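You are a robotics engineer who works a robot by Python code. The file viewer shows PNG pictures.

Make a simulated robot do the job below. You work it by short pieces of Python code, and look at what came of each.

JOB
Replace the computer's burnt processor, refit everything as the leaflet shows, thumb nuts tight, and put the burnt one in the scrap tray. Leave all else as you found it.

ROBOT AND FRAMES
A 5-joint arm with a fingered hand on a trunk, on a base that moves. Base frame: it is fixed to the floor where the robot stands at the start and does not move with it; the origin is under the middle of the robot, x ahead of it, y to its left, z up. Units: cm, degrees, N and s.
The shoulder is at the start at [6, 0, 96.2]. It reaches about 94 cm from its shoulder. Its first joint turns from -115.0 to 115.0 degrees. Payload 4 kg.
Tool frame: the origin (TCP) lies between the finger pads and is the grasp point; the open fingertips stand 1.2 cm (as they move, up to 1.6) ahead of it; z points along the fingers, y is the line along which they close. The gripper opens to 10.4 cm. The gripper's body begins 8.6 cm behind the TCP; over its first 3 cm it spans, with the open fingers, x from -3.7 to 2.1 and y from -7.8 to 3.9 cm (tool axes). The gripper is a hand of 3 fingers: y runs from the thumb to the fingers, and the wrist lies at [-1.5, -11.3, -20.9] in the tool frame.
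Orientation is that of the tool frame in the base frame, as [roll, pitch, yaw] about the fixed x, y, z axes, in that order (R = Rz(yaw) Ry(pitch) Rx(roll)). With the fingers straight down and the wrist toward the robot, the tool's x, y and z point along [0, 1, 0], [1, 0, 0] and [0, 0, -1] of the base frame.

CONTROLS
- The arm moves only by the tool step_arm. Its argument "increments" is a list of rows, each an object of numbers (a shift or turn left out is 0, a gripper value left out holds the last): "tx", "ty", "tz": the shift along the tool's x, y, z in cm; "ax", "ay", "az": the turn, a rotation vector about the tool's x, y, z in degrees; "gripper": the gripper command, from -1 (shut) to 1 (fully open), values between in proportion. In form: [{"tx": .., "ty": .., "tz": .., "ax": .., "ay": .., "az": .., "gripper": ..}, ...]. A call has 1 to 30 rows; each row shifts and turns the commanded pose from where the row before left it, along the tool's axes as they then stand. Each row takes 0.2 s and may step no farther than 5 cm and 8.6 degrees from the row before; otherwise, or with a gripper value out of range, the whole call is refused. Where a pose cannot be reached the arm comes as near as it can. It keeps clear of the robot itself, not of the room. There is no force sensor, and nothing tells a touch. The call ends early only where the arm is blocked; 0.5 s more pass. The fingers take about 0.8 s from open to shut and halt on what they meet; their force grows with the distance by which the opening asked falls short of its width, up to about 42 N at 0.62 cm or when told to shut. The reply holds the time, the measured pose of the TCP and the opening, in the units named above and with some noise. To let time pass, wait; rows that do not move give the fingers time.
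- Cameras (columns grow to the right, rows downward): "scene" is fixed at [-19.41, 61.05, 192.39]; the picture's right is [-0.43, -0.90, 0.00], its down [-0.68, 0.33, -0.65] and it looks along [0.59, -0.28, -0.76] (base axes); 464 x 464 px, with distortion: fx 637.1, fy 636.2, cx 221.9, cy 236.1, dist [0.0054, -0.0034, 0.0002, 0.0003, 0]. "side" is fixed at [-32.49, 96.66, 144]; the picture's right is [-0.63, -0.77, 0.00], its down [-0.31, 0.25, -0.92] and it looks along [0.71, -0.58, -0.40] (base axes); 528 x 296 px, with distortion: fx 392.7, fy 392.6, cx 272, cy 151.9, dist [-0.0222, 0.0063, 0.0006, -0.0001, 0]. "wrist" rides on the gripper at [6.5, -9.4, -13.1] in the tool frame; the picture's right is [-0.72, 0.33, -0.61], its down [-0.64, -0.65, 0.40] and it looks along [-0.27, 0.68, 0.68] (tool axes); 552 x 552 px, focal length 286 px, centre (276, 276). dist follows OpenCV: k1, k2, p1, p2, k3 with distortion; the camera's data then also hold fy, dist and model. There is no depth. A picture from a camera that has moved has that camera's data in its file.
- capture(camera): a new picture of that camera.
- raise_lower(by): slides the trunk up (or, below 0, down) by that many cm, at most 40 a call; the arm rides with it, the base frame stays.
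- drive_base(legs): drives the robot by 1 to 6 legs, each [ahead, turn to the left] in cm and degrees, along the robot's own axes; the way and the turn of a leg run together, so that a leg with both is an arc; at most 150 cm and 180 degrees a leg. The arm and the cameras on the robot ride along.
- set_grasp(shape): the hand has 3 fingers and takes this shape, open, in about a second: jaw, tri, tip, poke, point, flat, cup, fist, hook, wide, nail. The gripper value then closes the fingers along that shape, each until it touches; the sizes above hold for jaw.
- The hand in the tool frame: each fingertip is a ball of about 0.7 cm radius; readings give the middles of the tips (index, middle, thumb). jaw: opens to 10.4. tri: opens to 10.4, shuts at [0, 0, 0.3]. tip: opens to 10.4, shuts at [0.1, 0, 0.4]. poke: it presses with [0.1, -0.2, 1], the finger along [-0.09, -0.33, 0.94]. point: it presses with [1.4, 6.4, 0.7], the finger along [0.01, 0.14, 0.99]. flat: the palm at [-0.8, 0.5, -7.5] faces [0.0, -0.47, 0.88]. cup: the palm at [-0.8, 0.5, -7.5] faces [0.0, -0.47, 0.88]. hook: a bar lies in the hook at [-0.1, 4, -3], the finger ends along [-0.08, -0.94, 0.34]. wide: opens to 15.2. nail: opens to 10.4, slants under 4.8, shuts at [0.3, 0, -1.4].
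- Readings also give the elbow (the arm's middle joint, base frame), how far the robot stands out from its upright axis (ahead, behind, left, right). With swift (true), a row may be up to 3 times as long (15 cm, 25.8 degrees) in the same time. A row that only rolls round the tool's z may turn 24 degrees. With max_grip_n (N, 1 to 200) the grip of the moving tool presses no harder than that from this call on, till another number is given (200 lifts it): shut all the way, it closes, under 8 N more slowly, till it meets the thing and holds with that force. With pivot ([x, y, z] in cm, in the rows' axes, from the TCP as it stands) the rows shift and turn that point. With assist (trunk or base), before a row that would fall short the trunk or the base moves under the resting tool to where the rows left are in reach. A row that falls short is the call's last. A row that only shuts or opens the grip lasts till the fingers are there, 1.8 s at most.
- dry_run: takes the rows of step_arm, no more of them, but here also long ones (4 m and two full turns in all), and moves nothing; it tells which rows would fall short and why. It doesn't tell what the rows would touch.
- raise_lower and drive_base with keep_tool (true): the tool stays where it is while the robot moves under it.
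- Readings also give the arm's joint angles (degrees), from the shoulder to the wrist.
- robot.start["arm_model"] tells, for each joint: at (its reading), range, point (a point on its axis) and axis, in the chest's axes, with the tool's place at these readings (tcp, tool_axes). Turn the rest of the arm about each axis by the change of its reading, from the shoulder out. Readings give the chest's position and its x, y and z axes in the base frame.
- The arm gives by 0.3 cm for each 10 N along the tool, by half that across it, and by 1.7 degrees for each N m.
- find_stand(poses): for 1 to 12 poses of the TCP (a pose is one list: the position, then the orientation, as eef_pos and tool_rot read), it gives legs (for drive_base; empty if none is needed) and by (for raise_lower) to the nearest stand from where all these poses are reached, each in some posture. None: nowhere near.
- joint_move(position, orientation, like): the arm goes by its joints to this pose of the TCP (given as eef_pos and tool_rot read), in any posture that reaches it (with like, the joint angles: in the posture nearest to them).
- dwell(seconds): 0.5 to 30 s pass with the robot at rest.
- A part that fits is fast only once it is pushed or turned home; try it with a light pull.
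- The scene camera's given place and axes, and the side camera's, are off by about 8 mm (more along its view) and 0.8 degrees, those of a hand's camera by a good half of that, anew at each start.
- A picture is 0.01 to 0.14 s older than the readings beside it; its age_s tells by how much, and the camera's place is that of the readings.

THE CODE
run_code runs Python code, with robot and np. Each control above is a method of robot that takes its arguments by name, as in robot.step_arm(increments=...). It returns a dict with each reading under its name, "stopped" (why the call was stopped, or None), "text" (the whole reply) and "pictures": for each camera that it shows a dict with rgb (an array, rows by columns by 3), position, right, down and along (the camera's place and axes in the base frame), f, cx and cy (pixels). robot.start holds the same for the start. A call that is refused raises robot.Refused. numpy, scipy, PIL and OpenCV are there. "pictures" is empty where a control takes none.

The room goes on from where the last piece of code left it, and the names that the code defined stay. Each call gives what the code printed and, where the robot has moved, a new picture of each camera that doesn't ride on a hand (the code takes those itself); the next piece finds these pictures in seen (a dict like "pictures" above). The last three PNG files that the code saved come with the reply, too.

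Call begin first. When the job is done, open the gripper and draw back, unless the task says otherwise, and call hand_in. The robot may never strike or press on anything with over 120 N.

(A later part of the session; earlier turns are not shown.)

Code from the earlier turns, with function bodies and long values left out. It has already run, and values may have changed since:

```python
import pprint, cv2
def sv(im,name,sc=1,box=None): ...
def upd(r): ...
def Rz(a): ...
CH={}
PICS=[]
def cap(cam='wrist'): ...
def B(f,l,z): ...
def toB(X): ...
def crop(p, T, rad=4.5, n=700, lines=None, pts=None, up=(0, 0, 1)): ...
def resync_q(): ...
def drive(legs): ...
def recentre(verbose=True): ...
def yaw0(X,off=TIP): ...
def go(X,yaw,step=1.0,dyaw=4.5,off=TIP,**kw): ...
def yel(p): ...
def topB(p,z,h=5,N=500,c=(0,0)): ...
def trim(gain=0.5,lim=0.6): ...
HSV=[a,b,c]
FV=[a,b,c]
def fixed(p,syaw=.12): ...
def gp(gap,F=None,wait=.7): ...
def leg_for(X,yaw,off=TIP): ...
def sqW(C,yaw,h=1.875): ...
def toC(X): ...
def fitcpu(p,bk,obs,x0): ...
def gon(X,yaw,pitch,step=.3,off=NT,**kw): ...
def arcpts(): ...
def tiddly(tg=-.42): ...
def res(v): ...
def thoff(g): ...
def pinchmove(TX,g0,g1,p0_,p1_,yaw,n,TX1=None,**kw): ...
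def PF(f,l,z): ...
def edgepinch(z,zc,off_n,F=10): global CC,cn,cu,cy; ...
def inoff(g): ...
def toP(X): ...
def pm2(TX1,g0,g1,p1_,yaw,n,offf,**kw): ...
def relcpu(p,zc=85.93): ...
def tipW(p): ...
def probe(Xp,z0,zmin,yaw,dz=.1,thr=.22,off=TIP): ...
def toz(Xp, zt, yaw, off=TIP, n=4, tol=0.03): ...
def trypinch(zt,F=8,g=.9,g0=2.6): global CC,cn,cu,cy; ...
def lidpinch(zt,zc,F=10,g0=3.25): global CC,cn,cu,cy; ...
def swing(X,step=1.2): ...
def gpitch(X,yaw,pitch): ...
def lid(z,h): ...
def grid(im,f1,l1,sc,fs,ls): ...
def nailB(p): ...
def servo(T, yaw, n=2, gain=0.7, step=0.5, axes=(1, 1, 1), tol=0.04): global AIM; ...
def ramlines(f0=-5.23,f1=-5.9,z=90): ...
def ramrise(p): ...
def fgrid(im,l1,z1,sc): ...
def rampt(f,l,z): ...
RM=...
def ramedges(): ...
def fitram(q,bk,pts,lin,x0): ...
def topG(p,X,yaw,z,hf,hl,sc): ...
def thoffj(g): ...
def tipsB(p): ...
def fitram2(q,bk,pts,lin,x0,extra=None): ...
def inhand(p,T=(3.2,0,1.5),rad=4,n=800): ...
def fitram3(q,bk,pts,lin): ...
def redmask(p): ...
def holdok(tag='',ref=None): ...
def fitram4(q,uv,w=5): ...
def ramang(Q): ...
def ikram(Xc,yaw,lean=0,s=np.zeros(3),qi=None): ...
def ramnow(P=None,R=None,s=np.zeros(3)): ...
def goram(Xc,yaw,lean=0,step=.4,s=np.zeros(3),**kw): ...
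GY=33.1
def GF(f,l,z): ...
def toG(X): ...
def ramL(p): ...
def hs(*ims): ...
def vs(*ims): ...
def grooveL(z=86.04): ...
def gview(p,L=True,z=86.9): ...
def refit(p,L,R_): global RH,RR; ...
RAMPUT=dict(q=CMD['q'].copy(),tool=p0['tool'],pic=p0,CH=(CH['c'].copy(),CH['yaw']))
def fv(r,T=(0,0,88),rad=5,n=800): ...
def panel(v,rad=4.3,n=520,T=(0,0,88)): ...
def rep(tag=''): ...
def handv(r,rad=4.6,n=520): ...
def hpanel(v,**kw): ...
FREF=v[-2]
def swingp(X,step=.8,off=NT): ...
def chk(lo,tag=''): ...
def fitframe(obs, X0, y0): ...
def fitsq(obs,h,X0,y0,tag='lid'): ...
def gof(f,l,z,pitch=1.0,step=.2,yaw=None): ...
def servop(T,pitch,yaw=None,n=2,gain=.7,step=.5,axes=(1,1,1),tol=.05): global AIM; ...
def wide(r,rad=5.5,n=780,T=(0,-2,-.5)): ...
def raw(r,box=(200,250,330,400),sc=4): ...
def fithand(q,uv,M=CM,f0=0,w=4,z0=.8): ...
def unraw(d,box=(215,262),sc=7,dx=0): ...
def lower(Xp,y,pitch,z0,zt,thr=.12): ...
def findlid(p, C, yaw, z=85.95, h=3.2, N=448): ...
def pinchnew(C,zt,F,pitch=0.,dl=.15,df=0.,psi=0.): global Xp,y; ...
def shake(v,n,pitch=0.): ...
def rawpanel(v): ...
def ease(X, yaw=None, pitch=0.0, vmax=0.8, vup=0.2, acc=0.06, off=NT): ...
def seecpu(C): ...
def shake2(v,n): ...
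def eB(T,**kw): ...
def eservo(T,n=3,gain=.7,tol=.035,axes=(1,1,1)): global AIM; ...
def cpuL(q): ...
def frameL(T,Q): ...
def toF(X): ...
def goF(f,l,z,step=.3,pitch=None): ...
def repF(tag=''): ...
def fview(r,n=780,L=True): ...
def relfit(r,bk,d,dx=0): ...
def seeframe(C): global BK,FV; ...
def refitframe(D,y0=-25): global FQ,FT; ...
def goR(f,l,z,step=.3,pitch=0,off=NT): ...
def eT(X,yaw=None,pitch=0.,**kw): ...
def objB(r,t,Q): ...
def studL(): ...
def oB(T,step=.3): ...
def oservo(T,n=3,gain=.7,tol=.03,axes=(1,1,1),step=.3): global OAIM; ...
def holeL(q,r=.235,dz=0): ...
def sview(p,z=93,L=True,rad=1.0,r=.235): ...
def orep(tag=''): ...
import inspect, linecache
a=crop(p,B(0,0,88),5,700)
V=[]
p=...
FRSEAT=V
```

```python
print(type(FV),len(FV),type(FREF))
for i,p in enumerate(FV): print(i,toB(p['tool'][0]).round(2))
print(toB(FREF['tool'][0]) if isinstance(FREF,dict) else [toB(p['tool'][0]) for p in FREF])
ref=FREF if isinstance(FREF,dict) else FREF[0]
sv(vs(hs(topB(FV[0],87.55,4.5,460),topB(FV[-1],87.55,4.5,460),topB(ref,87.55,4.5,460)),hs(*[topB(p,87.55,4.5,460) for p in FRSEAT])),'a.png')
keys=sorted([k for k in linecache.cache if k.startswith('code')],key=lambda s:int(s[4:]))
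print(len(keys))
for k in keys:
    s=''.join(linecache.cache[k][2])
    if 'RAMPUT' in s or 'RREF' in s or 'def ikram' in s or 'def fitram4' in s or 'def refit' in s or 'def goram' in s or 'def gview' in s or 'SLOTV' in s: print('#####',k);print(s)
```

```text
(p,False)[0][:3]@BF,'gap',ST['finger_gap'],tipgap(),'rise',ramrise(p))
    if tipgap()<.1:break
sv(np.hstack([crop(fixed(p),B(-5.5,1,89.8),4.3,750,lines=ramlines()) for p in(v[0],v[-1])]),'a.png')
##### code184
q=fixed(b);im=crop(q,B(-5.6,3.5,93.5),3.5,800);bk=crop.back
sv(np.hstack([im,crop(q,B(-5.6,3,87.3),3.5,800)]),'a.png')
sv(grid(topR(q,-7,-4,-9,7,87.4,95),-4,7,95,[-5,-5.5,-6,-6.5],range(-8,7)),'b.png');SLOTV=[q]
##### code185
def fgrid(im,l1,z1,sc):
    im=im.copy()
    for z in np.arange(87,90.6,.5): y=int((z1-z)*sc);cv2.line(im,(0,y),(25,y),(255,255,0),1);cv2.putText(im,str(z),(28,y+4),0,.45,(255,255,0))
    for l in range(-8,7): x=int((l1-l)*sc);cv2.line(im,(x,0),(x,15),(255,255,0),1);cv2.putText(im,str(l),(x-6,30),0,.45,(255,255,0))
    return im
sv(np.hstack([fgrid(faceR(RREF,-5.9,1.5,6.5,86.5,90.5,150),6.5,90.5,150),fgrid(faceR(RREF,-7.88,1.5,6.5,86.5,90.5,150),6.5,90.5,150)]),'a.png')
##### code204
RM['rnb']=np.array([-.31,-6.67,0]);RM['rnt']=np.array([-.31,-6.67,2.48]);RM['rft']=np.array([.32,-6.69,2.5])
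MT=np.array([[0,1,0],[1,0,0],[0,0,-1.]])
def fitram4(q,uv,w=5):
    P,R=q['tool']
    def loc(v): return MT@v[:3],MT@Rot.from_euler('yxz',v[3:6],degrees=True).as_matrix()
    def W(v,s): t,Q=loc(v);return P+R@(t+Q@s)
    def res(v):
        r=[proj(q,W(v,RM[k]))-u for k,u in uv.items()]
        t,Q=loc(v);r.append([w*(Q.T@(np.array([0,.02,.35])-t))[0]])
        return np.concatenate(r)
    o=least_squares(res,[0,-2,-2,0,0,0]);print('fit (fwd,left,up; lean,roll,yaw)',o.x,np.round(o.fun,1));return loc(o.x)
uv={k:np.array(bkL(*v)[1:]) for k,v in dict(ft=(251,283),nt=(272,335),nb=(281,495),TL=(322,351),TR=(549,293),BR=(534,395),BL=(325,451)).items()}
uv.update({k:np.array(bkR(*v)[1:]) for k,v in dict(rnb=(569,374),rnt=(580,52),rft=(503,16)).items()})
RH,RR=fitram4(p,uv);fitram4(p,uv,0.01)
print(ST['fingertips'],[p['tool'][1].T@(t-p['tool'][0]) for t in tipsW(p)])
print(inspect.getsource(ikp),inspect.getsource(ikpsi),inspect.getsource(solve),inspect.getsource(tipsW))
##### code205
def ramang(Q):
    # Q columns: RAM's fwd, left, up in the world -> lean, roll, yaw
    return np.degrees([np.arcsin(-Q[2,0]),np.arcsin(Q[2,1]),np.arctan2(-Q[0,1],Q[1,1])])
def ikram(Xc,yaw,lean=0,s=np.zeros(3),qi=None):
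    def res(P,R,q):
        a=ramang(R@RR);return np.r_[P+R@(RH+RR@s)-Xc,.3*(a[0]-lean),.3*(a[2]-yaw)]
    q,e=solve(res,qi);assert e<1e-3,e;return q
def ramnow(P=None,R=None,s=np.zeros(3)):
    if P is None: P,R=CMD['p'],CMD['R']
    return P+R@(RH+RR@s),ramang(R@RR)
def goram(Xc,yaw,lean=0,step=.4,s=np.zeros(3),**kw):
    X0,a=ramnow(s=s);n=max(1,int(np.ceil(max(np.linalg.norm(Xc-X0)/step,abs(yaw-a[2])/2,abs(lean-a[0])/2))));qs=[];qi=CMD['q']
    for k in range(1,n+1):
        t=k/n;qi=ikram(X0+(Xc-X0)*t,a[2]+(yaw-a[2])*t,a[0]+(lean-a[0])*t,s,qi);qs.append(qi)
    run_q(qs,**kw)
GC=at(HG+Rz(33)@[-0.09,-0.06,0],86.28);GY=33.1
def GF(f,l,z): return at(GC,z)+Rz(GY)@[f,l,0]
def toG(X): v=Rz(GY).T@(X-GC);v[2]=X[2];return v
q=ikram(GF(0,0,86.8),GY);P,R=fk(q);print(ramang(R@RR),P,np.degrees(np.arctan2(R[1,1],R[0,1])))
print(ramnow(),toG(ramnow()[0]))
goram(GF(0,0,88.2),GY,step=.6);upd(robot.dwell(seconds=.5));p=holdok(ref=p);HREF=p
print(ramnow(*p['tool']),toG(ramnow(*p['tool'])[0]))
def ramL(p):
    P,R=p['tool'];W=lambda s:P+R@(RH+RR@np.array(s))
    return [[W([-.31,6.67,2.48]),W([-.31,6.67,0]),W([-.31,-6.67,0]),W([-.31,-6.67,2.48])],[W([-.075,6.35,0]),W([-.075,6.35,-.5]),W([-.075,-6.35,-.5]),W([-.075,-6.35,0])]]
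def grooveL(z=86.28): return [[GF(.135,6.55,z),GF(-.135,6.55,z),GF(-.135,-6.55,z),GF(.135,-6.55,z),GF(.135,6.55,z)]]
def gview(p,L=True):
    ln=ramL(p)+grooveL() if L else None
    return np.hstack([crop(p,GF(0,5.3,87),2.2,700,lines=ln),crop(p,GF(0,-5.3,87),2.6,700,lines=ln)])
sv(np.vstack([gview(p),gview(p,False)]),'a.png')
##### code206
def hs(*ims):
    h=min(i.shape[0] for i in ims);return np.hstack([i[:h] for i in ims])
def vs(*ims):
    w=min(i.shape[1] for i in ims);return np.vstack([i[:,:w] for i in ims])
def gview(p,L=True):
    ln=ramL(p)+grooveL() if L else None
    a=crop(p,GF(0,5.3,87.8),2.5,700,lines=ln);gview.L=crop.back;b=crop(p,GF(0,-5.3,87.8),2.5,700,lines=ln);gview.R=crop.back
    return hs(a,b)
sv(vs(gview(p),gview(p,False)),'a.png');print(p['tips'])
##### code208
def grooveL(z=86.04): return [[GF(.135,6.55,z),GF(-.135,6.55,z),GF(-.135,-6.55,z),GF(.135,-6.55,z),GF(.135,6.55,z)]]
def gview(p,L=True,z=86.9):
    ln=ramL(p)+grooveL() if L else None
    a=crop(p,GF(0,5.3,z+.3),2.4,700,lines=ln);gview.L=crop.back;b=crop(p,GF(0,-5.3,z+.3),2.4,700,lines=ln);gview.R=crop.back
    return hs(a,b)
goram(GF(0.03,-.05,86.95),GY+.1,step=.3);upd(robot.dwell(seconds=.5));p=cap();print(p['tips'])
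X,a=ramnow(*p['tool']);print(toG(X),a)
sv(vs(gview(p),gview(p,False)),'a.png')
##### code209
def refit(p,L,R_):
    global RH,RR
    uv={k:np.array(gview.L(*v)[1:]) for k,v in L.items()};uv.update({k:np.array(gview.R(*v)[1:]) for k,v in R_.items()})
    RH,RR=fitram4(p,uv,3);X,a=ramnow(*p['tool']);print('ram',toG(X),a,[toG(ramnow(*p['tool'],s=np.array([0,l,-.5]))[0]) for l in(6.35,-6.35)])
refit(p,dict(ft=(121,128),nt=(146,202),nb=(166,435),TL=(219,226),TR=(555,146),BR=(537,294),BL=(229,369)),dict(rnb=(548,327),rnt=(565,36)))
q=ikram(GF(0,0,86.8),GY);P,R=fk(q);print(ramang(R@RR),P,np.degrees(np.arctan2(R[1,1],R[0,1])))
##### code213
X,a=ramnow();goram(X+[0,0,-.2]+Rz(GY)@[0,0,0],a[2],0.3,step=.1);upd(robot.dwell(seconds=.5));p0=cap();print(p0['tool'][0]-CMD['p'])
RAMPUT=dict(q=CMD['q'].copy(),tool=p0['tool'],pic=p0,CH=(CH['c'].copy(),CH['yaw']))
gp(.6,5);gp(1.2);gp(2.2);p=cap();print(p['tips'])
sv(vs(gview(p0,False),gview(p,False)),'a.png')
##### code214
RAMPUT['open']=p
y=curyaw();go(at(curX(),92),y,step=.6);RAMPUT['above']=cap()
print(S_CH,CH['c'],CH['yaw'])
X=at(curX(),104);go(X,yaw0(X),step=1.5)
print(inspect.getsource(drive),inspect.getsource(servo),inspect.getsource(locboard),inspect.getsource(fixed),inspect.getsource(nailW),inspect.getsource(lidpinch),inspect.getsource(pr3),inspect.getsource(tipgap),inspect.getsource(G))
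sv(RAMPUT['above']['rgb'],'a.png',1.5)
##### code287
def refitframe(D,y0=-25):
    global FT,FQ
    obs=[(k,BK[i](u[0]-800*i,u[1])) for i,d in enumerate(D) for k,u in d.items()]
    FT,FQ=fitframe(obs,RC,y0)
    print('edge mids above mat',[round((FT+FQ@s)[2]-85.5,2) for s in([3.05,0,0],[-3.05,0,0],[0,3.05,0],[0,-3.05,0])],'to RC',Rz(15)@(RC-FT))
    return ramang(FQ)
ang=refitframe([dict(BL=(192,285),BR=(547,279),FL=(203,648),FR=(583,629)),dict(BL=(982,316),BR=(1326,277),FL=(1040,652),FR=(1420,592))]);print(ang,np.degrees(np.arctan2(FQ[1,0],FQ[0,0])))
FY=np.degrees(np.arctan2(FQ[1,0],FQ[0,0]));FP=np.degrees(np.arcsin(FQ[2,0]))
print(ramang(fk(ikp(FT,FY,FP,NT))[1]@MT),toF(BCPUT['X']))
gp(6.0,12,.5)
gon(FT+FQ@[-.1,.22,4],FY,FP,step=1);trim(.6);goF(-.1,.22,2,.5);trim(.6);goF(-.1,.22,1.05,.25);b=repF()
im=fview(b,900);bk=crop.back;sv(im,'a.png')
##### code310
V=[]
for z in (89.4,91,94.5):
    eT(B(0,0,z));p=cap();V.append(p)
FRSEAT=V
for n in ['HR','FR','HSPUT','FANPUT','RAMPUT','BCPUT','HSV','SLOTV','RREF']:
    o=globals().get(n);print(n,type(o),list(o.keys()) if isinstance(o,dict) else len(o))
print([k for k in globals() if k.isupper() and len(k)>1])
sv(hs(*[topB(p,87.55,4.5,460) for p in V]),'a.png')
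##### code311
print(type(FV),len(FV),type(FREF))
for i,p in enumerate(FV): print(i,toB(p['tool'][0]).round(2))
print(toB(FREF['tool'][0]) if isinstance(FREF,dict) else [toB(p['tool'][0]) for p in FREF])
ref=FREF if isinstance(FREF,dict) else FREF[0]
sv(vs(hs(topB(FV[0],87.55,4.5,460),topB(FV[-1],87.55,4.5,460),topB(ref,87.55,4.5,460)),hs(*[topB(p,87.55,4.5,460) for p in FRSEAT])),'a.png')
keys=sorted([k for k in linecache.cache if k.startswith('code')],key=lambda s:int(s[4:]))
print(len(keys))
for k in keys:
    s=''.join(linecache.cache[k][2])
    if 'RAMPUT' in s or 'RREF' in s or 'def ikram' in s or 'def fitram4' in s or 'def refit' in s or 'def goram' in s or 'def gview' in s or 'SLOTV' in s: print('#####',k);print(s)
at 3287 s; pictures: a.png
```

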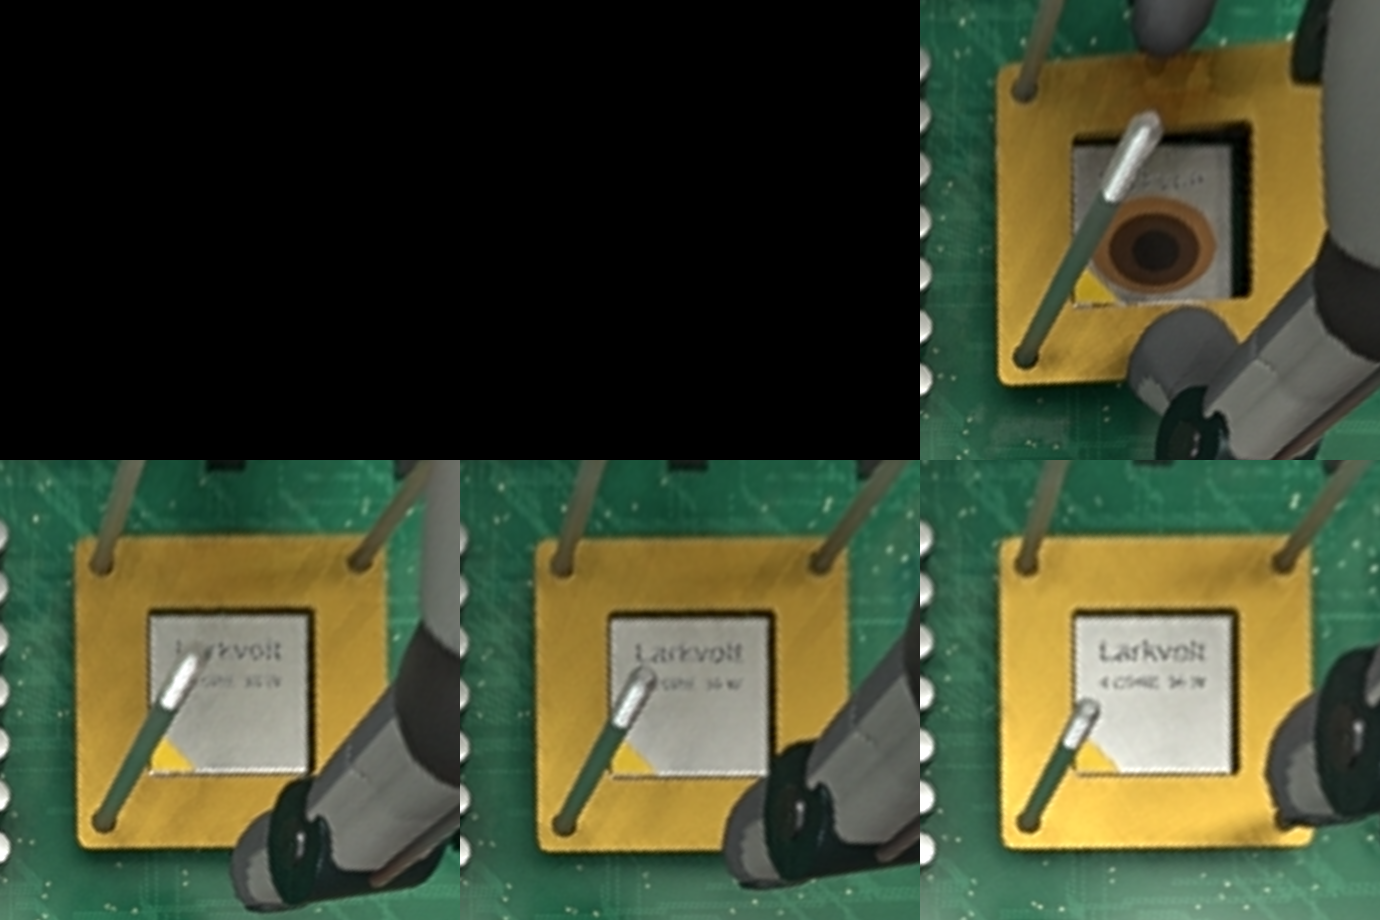

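```python
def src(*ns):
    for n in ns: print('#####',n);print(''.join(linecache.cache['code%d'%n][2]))
idx={id(p):i for i,p in enumerate(PICS)}
i0=idx[id(HSV[-1])];print(i0,len(PICS))
c=[]
for i in range(i0,i0+12): print(i,toB(PICS[i]['tool'][0]).round(1))
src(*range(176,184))
```

```text
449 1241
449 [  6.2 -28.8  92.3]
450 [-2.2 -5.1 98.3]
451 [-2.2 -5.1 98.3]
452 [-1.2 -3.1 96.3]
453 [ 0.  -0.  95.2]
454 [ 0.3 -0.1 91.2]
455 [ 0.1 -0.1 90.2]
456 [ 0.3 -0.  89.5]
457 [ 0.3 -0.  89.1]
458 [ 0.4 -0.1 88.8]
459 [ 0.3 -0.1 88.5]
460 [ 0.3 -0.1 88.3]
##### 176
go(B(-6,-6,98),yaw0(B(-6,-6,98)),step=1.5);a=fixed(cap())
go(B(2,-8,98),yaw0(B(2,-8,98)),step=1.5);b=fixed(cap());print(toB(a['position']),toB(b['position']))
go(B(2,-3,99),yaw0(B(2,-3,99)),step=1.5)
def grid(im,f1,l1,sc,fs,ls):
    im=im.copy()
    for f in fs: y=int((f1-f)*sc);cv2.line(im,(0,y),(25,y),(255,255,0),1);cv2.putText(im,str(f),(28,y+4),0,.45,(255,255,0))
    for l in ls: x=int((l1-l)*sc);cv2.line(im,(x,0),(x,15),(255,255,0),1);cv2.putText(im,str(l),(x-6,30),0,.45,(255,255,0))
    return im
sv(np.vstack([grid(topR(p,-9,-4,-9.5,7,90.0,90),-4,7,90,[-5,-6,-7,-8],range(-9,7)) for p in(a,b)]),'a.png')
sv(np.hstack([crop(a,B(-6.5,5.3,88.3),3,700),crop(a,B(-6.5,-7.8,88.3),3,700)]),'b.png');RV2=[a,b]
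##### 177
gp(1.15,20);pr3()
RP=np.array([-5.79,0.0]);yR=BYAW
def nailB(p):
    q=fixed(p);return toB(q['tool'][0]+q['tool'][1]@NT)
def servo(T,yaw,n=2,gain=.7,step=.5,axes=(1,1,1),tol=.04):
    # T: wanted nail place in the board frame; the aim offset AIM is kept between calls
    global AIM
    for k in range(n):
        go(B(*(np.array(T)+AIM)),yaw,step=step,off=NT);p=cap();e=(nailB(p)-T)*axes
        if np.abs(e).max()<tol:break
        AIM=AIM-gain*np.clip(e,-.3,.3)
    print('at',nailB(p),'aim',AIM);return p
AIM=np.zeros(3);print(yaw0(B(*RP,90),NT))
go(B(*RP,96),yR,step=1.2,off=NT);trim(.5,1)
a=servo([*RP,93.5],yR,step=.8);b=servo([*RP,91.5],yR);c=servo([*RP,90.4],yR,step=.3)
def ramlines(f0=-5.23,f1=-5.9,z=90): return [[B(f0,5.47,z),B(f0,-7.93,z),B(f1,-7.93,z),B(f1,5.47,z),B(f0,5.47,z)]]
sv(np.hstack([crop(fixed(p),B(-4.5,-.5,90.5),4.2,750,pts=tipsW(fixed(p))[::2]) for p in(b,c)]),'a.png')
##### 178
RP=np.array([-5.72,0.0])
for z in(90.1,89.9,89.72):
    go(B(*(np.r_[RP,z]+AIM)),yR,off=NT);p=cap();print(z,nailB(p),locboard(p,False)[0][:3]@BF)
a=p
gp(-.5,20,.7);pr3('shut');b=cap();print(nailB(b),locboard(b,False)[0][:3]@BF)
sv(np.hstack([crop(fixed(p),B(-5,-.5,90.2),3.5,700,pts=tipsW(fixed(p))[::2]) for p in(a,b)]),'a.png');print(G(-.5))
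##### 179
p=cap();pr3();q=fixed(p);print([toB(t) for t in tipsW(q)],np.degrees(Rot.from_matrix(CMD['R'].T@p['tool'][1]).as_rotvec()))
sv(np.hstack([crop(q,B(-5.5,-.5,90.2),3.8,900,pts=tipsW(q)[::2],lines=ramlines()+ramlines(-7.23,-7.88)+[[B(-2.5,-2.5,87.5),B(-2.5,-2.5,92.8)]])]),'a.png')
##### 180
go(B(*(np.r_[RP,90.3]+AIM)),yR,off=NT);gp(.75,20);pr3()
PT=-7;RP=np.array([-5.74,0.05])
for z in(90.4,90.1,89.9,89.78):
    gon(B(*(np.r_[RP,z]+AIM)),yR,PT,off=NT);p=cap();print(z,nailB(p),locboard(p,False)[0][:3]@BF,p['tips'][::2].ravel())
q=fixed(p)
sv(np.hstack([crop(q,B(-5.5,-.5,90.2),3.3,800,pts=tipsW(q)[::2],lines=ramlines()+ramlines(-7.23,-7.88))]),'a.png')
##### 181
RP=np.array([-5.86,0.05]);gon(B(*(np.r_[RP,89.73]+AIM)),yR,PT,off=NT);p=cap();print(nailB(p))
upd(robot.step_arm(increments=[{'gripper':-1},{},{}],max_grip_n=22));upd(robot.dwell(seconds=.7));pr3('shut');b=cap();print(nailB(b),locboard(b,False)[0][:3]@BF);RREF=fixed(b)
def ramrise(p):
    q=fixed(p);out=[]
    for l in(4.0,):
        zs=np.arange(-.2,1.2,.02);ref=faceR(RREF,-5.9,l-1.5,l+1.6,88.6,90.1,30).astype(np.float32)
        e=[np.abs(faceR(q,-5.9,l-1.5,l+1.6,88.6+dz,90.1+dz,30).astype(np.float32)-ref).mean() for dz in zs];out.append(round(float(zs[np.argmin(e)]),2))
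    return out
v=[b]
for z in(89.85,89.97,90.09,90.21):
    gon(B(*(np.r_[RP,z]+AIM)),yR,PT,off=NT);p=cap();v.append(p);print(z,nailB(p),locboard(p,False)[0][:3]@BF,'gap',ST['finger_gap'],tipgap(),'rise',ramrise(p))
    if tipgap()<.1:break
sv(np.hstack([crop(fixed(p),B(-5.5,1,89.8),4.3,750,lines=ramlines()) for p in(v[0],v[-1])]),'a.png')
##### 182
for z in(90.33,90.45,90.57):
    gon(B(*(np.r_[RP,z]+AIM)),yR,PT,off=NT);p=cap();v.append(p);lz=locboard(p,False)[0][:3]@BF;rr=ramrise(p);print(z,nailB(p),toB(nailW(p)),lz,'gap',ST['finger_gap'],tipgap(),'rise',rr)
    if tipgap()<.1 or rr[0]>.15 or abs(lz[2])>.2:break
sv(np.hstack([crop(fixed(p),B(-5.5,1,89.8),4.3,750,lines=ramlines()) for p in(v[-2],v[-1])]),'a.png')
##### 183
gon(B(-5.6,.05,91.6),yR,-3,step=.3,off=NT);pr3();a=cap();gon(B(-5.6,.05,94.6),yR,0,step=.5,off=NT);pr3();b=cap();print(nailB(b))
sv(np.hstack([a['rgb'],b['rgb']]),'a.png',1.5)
at 3287 s; pictures: none, as the robot has not moved
```

```python
sv(vs(hs(*[topB(fixed(PICS[i]),87.55,4.5,460) for i in (456,454,453)]),hs(*[topB(fixed(p),87.55,4.5,460) for p in FRSEAT])),'a.png')
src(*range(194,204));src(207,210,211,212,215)
```

```text
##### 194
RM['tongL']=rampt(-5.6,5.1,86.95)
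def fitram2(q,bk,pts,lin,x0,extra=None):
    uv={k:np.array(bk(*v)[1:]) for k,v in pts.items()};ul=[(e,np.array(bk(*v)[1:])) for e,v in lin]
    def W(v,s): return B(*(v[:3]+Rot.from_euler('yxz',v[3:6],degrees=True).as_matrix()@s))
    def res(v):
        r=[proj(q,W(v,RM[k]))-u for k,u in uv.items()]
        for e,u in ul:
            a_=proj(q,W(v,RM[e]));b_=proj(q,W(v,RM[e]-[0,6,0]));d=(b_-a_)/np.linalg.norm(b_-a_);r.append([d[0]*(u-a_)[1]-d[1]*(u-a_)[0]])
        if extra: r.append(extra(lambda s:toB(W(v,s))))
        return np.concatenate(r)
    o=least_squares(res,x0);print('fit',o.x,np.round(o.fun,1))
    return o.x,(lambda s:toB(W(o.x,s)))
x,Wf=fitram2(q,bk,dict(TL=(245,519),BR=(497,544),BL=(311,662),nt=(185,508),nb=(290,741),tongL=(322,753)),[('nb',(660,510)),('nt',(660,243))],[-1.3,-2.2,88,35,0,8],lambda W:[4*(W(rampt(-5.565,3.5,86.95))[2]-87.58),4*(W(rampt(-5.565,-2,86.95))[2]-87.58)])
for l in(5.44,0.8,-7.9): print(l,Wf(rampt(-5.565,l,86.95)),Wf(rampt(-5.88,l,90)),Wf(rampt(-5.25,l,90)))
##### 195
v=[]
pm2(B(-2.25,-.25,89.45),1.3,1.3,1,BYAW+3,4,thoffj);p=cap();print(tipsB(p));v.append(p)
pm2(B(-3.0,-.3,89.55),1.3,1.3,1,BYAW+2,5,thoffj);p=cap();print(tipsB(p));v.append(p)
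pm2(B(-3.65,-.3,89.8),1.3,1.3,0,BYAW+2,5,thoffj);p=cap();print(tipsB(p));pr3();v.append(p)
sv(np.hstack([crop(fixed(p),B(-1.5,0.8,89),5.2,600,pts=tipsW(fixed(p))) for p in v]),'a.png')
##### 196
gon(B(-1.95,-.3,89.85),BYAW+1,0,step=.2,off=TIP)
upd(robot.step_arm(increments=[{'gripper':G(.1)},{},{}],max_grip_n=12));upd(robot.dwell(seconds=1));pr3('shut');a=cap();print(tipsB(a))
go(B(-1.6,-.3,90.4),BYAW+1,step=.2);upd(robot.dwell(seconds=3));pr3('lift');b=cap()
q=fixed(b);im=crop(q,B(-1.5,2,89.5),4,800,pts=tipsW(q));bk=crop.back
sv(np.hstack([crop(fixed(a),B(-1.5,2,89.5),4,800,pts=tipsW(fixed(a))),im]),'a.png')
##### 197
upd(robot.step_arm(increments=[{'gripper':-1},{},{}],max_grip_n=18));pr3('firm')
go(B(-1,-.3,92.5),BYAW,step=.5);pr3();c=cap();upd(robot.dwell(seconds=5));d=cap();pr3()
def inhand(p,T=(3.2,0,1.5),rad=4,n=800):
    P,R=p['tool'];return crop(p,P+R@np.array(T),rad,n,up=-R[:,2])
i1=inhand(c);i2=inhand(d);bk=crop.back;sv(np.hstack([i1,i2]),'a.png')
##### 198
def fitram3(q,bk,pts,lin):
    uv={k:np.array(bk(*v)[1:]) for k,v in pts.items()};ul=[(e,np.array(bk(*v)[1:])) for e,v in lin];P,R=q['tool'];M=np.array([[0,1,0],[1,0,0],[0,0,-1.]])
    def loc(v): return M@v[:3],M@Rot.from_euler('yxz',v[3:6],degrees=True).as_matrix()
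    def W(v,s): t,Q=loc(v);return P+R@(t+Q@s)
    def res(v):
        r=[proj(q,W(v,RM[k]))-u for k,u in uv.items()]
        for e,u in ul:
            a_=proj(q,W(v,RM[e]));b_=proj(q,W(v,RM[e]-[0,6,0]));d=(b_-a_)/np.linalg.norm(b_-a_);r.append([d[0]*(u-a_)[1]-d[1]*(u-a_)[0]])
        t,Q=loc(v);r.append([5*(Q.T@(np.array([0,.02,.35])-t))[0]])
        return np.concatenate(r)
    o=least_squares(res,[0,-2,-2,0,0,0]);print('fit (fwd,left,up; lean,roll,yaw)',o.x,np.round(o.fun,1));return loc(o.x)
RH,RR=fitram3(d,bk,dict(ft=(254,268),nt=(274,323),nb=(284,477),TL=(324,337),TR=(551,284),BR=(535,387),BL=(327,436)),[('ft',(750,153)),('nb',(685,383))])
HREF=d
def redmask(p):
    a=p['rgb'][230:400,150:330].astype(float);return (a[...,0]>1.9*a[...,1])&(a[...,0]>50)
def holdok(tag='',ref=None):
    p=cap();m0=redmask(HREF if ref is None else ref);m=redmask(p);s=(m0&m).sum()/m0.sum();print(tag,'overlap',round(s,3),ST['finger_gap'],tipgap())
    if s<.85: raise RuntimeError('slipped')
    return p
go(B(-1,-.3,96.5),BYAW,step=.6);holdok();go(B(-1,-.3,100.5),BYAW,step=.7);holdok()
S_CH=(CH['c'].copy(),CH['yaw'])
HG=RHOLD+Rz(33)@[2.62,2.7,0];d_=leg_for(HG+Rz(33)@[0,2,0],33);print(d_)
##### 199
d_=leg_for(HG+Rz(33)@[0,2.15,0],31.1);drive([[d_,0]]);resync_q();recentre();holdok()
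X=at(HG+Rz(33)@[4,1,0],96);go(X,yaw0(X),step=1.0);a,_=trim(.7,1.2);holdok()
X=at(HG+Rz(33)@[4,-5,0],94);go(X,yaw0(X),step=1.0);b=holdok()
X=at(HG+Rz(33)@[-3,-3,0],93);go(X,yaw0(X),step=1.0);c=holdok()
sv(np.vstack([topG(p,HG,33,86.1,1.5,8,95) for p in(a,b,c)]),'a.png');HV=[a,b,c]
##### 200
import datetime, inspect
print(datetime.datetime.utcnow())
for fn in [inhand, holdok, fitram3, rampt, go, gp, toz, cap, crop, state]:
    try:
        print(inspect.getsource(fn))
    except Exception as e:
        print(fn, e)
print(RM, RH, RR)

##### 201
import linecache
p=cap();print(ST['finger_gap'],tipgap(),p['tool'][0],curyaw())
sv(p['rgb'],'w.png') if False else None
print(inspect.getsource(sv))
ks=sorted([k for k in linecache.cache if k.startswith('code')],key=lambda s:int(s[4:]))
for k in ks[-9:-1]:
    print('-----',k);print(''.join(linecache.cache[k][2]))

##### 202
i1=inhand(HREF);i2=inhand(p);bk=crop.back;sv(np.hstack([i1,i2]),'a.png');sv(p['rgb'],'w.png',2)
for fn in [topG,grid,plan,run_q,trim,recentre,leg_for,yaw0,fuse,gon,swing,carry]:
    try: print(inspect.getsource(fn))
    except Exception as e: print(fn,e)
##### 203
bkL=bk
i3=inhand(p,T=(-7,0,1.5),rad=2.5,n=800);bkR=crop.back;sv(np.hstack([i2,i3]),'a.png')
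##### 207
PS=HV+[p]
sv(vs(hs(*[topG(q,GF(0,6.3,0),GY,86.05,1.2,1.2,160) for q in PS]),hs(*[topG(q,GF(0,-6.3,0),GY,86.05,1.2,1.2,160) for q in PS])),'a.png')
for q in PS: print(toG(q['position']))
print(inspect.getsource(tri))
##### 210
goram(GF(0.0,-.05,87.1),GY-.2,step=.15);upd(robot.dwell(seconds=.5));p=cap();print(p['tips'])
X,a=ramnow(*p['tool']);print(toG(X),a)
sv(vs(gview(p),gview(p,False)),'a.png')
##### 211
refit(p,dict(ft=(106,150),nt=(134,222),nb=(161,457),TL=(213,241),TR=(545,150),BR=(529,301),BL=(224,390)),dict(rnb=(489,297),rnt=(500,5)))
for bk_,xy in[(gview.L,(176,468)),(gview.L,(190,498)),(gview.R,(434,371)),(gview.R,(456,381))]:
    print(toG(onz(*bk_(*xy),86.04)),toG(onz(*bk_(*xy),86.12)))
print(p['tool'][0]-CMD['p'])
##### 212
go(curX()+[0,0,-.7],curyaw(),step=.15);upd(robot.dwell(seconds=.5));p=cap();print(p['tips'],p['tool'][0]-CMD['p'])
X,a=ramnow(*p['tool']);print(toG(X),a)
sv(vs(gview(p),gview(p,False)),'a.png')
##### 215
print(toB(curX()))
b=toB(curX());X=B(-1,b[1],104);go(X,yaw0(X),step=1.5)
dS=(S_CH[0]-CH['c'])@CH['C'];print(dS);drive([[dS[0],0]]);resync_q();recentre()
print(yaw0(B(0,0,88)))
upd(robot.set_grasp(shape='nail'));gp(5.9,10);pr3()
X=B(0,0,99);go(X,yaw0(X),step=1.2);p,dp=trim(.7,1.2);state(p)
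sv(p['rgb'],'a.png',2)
at 3287 s; pictures: a.png
```

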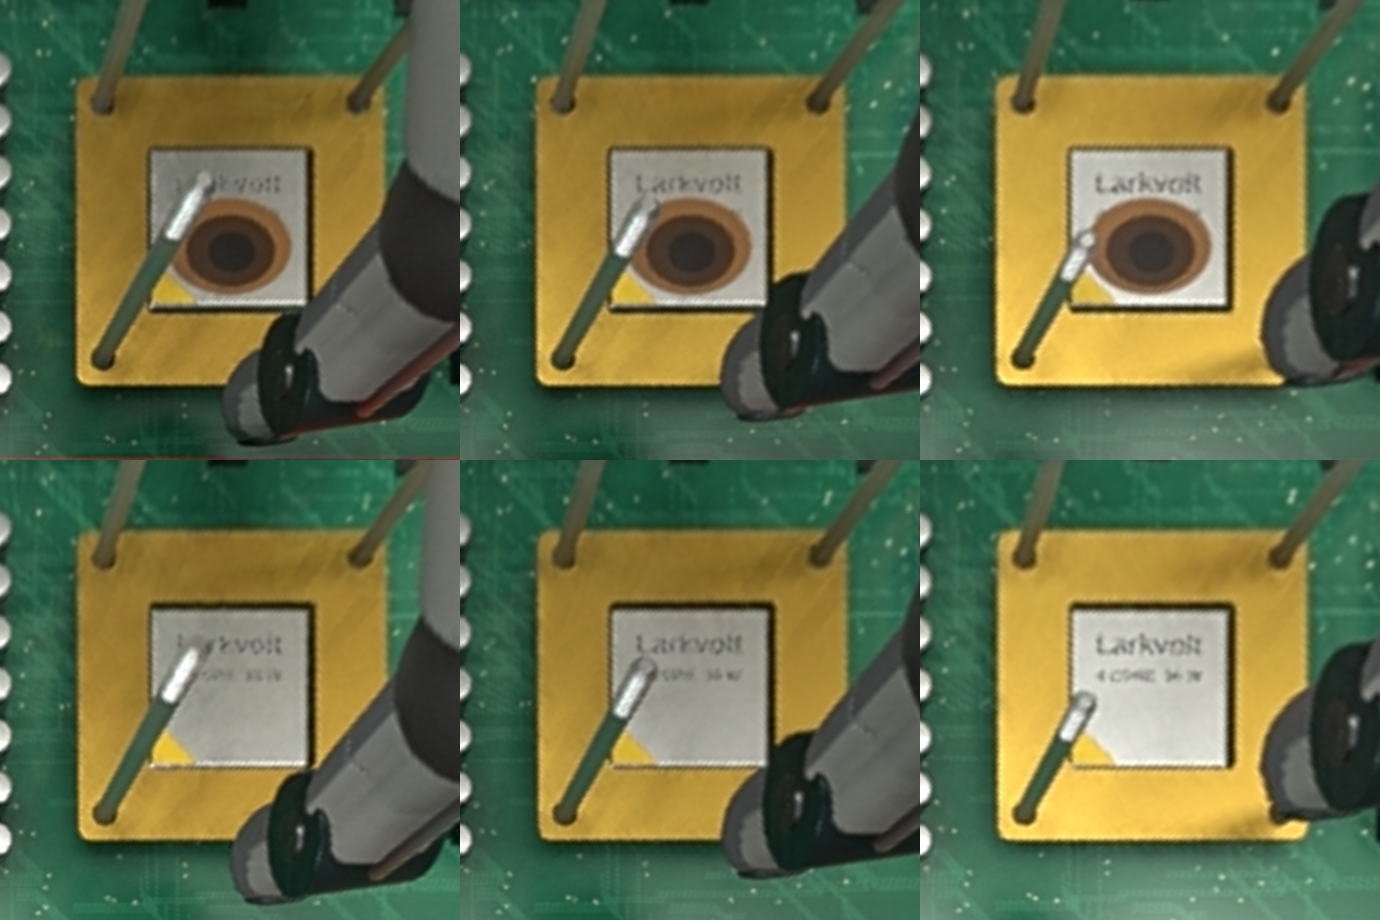

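```python
eT(B(0,0,97));V=[]
for T in [(2.5,-7,98.5),(-4,5,96),(3,5,96)]:
    X=B(*T);go(X,yaw0(X),step=1.2);upd(robot.dwell(seconds=.5));p=fixed(cap());V.append(p);print(toB(p['position']))
FRSEAT2=V
def sq(im,h,N,ds):
    im=im.copy()
    for d in ds:
        a=int(round((h-d)/(2*h)*N*16));b=int(round((h+d)/(2*h)*N*16));cv2.rectangle(im,(a-8,a-8),(b-8,b-8),(255,0,255),1,cv2.LINE_AA,4)
    return im
sv(vs(hs(*[topB(p,87.55,3.6,460) for p in V]),hs(*[sq(topB(p,87.55,3.6,460),3.6,460,[3.03,1.52]) for p in V])),'a.png')
```

```text
[ -5.77   0.35 112.09]
[-13.8   10.25 109.72]
[ -6.8   10.43 109.76]
at 3297 s; pictures: scene, side, a.png
```

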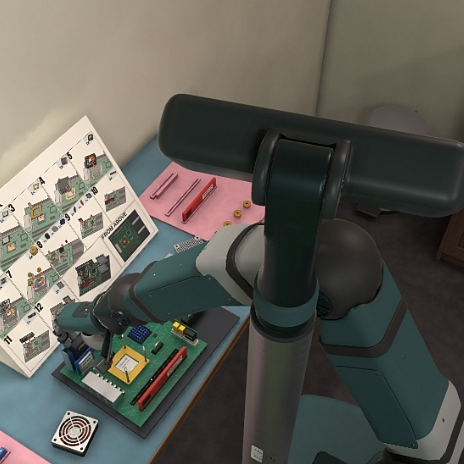

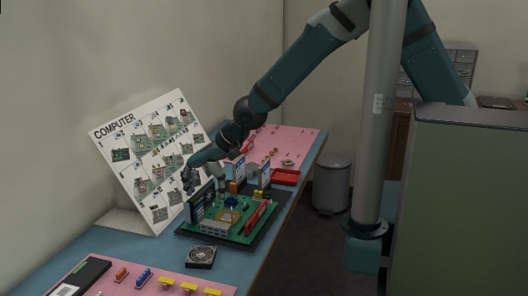

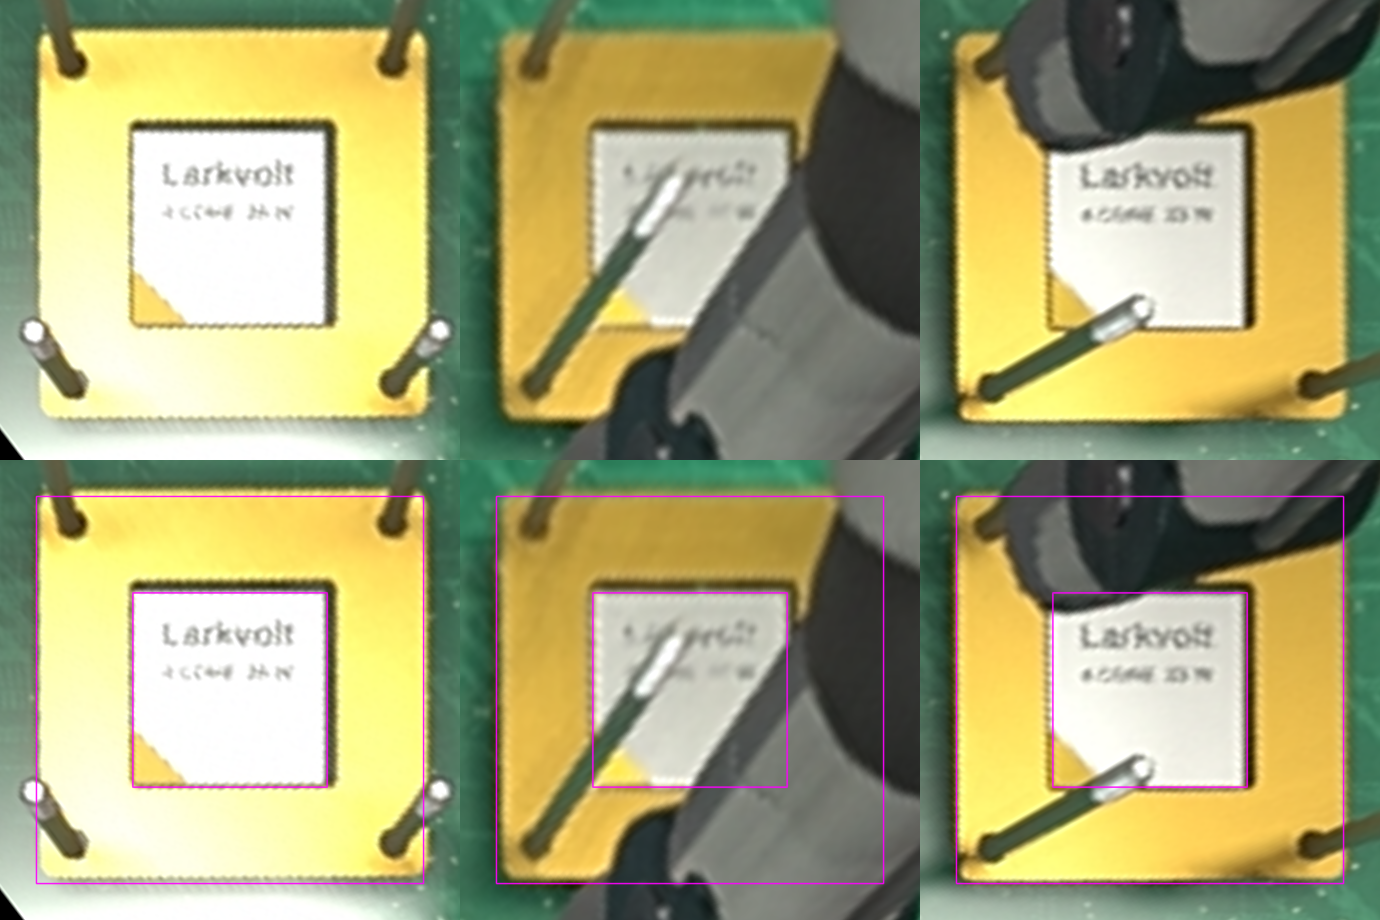

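```python
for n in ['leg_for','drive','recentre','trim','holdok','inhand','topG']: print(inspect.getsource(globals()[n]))
X=B(1,3,101);go(X,yaw0(X),step=1.5);X=B(-1,0,102);go(X,yaw0(X),step=1.5)
S1_CH=(CH['c'].copy(),CH['yaw'])
d_=leg_for(GF(0,0,88),GY);print(d_)
drive([[d_,0]]);resync_q();recentre()
print(CH['c'],CH['yaw'],yaw0(GF(0,0,88)))
gp(2.6,10)
X=GF(0,0,95);go(X,yaw0(X),step=1.2);a,_=trim(.7,1.2)
sv(hs(a['rgb'],RAMPUT['above']['rgb']),'a.png',1.3)
```

```text
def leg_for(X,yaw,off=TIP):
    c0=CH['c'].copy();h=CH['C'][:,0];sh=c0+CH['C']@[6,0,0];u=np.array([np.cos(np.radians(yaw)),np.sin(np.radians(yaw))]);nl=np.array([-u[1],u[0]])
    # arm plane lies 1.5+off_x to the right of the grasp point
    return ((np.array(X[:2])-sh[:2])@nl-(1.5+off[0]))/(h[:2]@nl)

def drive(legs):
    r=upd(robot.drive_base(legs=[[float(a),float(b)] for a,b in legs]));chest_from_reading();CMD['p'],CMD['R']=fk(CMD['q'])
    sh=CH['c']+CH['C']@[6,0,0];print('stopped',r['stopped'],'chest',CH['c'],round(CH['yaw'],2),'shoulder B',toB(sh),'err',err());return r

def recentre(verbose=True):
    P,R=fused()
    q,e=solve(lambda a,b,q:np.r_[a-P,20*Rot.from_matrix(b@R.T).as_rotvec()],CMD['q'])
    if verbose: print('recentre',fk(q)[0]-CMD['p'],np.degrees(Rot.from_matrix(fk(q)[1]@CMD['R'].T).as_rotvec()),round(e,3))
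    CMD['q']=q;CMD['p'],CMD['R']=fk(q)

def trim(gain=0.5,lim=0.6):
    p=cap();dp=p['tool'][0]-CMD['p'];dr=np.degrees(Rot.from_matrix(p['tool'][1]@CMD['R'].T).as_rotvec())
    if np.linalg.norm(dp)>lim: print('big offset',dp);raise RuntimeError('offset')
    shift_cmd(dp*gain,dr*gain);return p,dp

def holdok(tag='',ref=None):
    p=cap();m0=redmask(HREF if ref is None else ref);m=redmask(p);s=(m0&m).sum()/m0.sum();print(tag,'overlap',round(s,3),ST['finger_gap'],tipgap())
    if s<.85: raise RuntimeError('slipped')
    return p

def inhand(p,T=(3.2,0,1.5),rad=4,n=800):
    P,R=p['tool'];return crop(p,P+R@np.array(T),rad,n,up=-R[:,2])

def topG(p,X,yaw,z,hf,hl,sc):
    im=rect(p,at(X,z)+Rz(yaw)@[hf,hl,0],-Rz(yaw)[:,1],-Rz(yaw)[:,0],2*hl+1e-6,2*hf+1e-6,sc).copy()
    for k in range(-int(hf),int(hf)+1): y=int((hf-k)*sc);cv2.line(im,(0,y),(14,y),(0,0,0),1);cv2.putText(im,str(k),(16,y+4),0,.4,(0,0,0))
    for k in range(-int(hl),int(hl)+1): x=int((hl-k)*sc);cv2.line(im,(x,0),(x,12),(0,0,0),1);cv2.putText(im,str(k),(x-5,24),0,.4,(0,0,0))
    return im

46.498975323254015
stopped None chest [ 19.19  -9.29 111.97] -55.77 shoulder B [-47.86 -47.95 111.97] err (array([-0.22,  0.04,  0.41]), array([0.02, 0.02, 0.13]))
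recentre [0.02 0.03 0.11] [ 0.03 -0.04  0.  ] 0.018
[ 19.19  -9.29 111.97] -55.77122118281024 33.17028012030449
at 3307 s; pictures: scene, side, a.png
```

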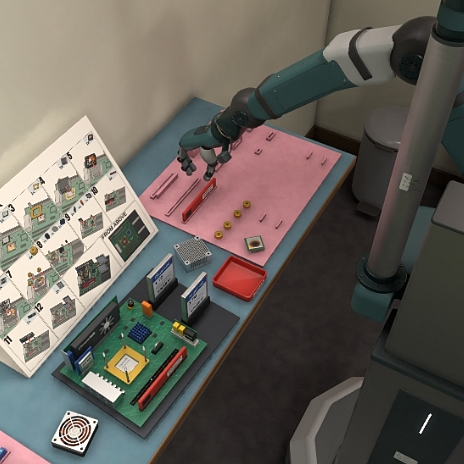

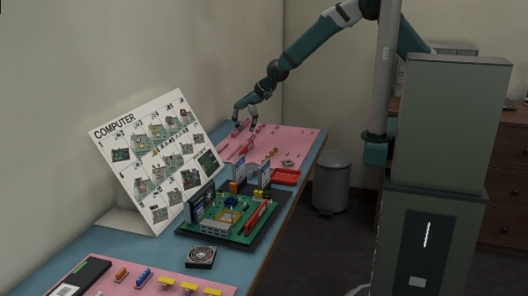

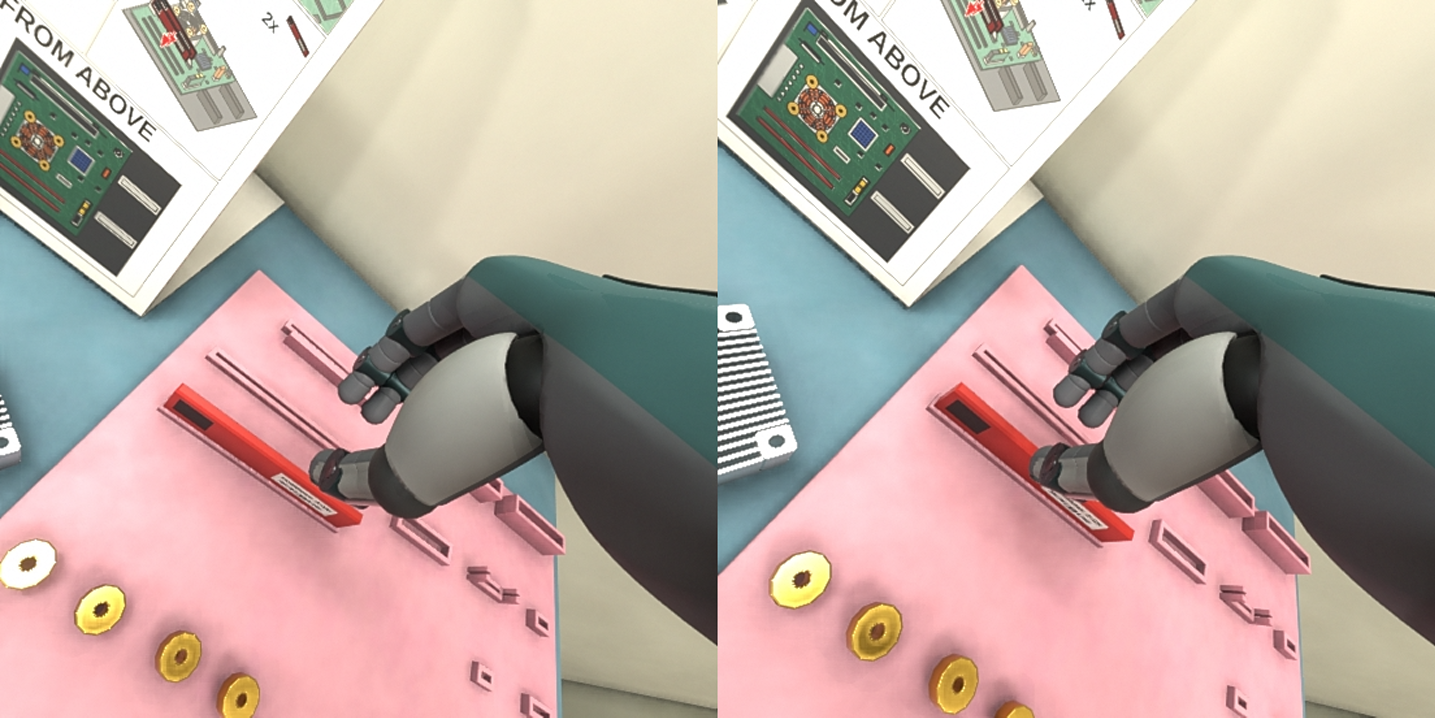

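```python
print(RM)
X=GF(0,0,91);go(X,yaw0(X),step=1.0);b,_=trim(.7,1.2);b=cap()
def ramW(C,Q):
    W=lambda s:C+Q@np.array(s)
    return [[W([-.31,6.67,2.48]),W([-.31,6.67,0]),W([-.31,-6.67,0]),W([-.31,-6.67,2.48]),W([-.31,6.67,2.48]),W([.32,6.67,2.5]),W([.32,-6.67,2.5]),W([-.31,-6.67,2.48])]]
ln=ramW(GF(0,0,86.04),Rz(GY))
def rv(p,C,Q,ln=None,rad=2.4,n=700):
    a=crop(p,C+Q@[0,5.3,1.2],rad,n,lines=ln);gview.L=crop.back;b=crop(p,C+Q@[0,-5.3,1.2],rad,n,lines=ln);gview.R=crop.back
    return hs(a,b)
sv(vs(rv(a,GF(0,0,86.04),Rz(GY),ln),rv(b,GF(0,0,86.04),Rz(GY),ln)),'a.png')
```

```text
{'TL': array([-0.31,  6.2 ,  2.17]), 'TR': array([-0.31,  4.01,  2.17]), 'BR': array([-0.31,  4.01,  0.6 ]), 'BL': array([-0.31,  6.2 ,  0.6 ]), 'nt': array([-0.31,  6.67,  2.48]), 'nb': array([-0.31,  6.67,  0.  ]), 'ft': array([0.32, 6.69, 2.5 ]), 'tongL': array([-0.03,  6.33, -0.5 ]), 'rnb': array([-0.31, -6.67,  0.  ]), 'rnt': array([-0.31, -6.67,  2.48]), 'rft': array([ 0.32, -6.69,  2.5 ])}
Traceback (most recent call last):
  File "code316", line 10, in <module>
    sv(vs(rv(a,GF(0,0,86.04),Rz(GY),ln),rv(b,GF(0,0,86.04),Rz(GY),ln)),'a.png')
               ~~^^^^^^^^^^^
  File "code205", line 17, in GF
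    def GF(f,l,z): return at(GC,z)+Rz(GY)@[f,l,0]
                                   ~~^^^^
  File "code3", line 20, in Rz
    def Rz(a): return rv([0,0,a])
                      ~~^^^^^^^^^
TypeError: rv() missing 2 required positional arguments: 'C' and 'Q'
at 3308 s; pictures: scene, side
```

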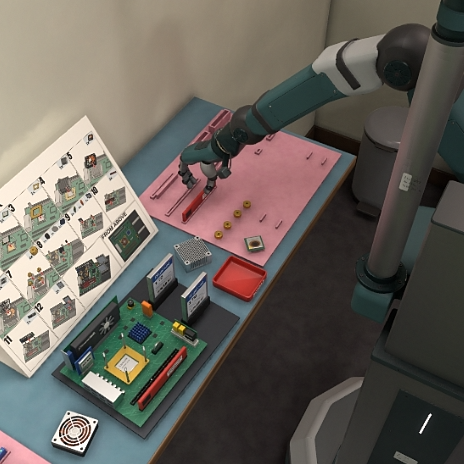

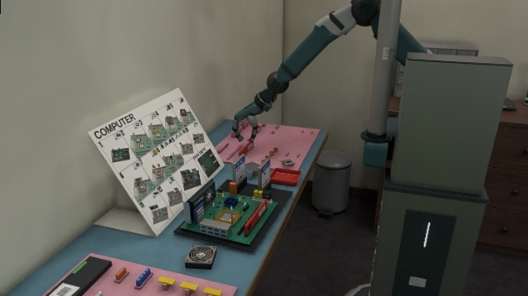

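```python
ramv=rv
L3=linecache.cache['code3'][2]
print([l for l in L3 if 'def rv' in l])
exec([l for l in L3 if l.startswith('def rv')][0])
print(Rz(90))
sv(vs(ramv(a,GF(0,0,86.04),Rz(GY),ln),ramv(b,GF(0,0,86.04),Rz(GY),ln)),'a.png')
```

```text
['def rv(v): return Rot.from_rotvec(np.radians(v)).as_matrix()\n']
[[ 0. -1.  0.]
 [ 1.  0.  0.]
 [ 0.  0.  1.]]
at 3308 s; pictures: a.png
```

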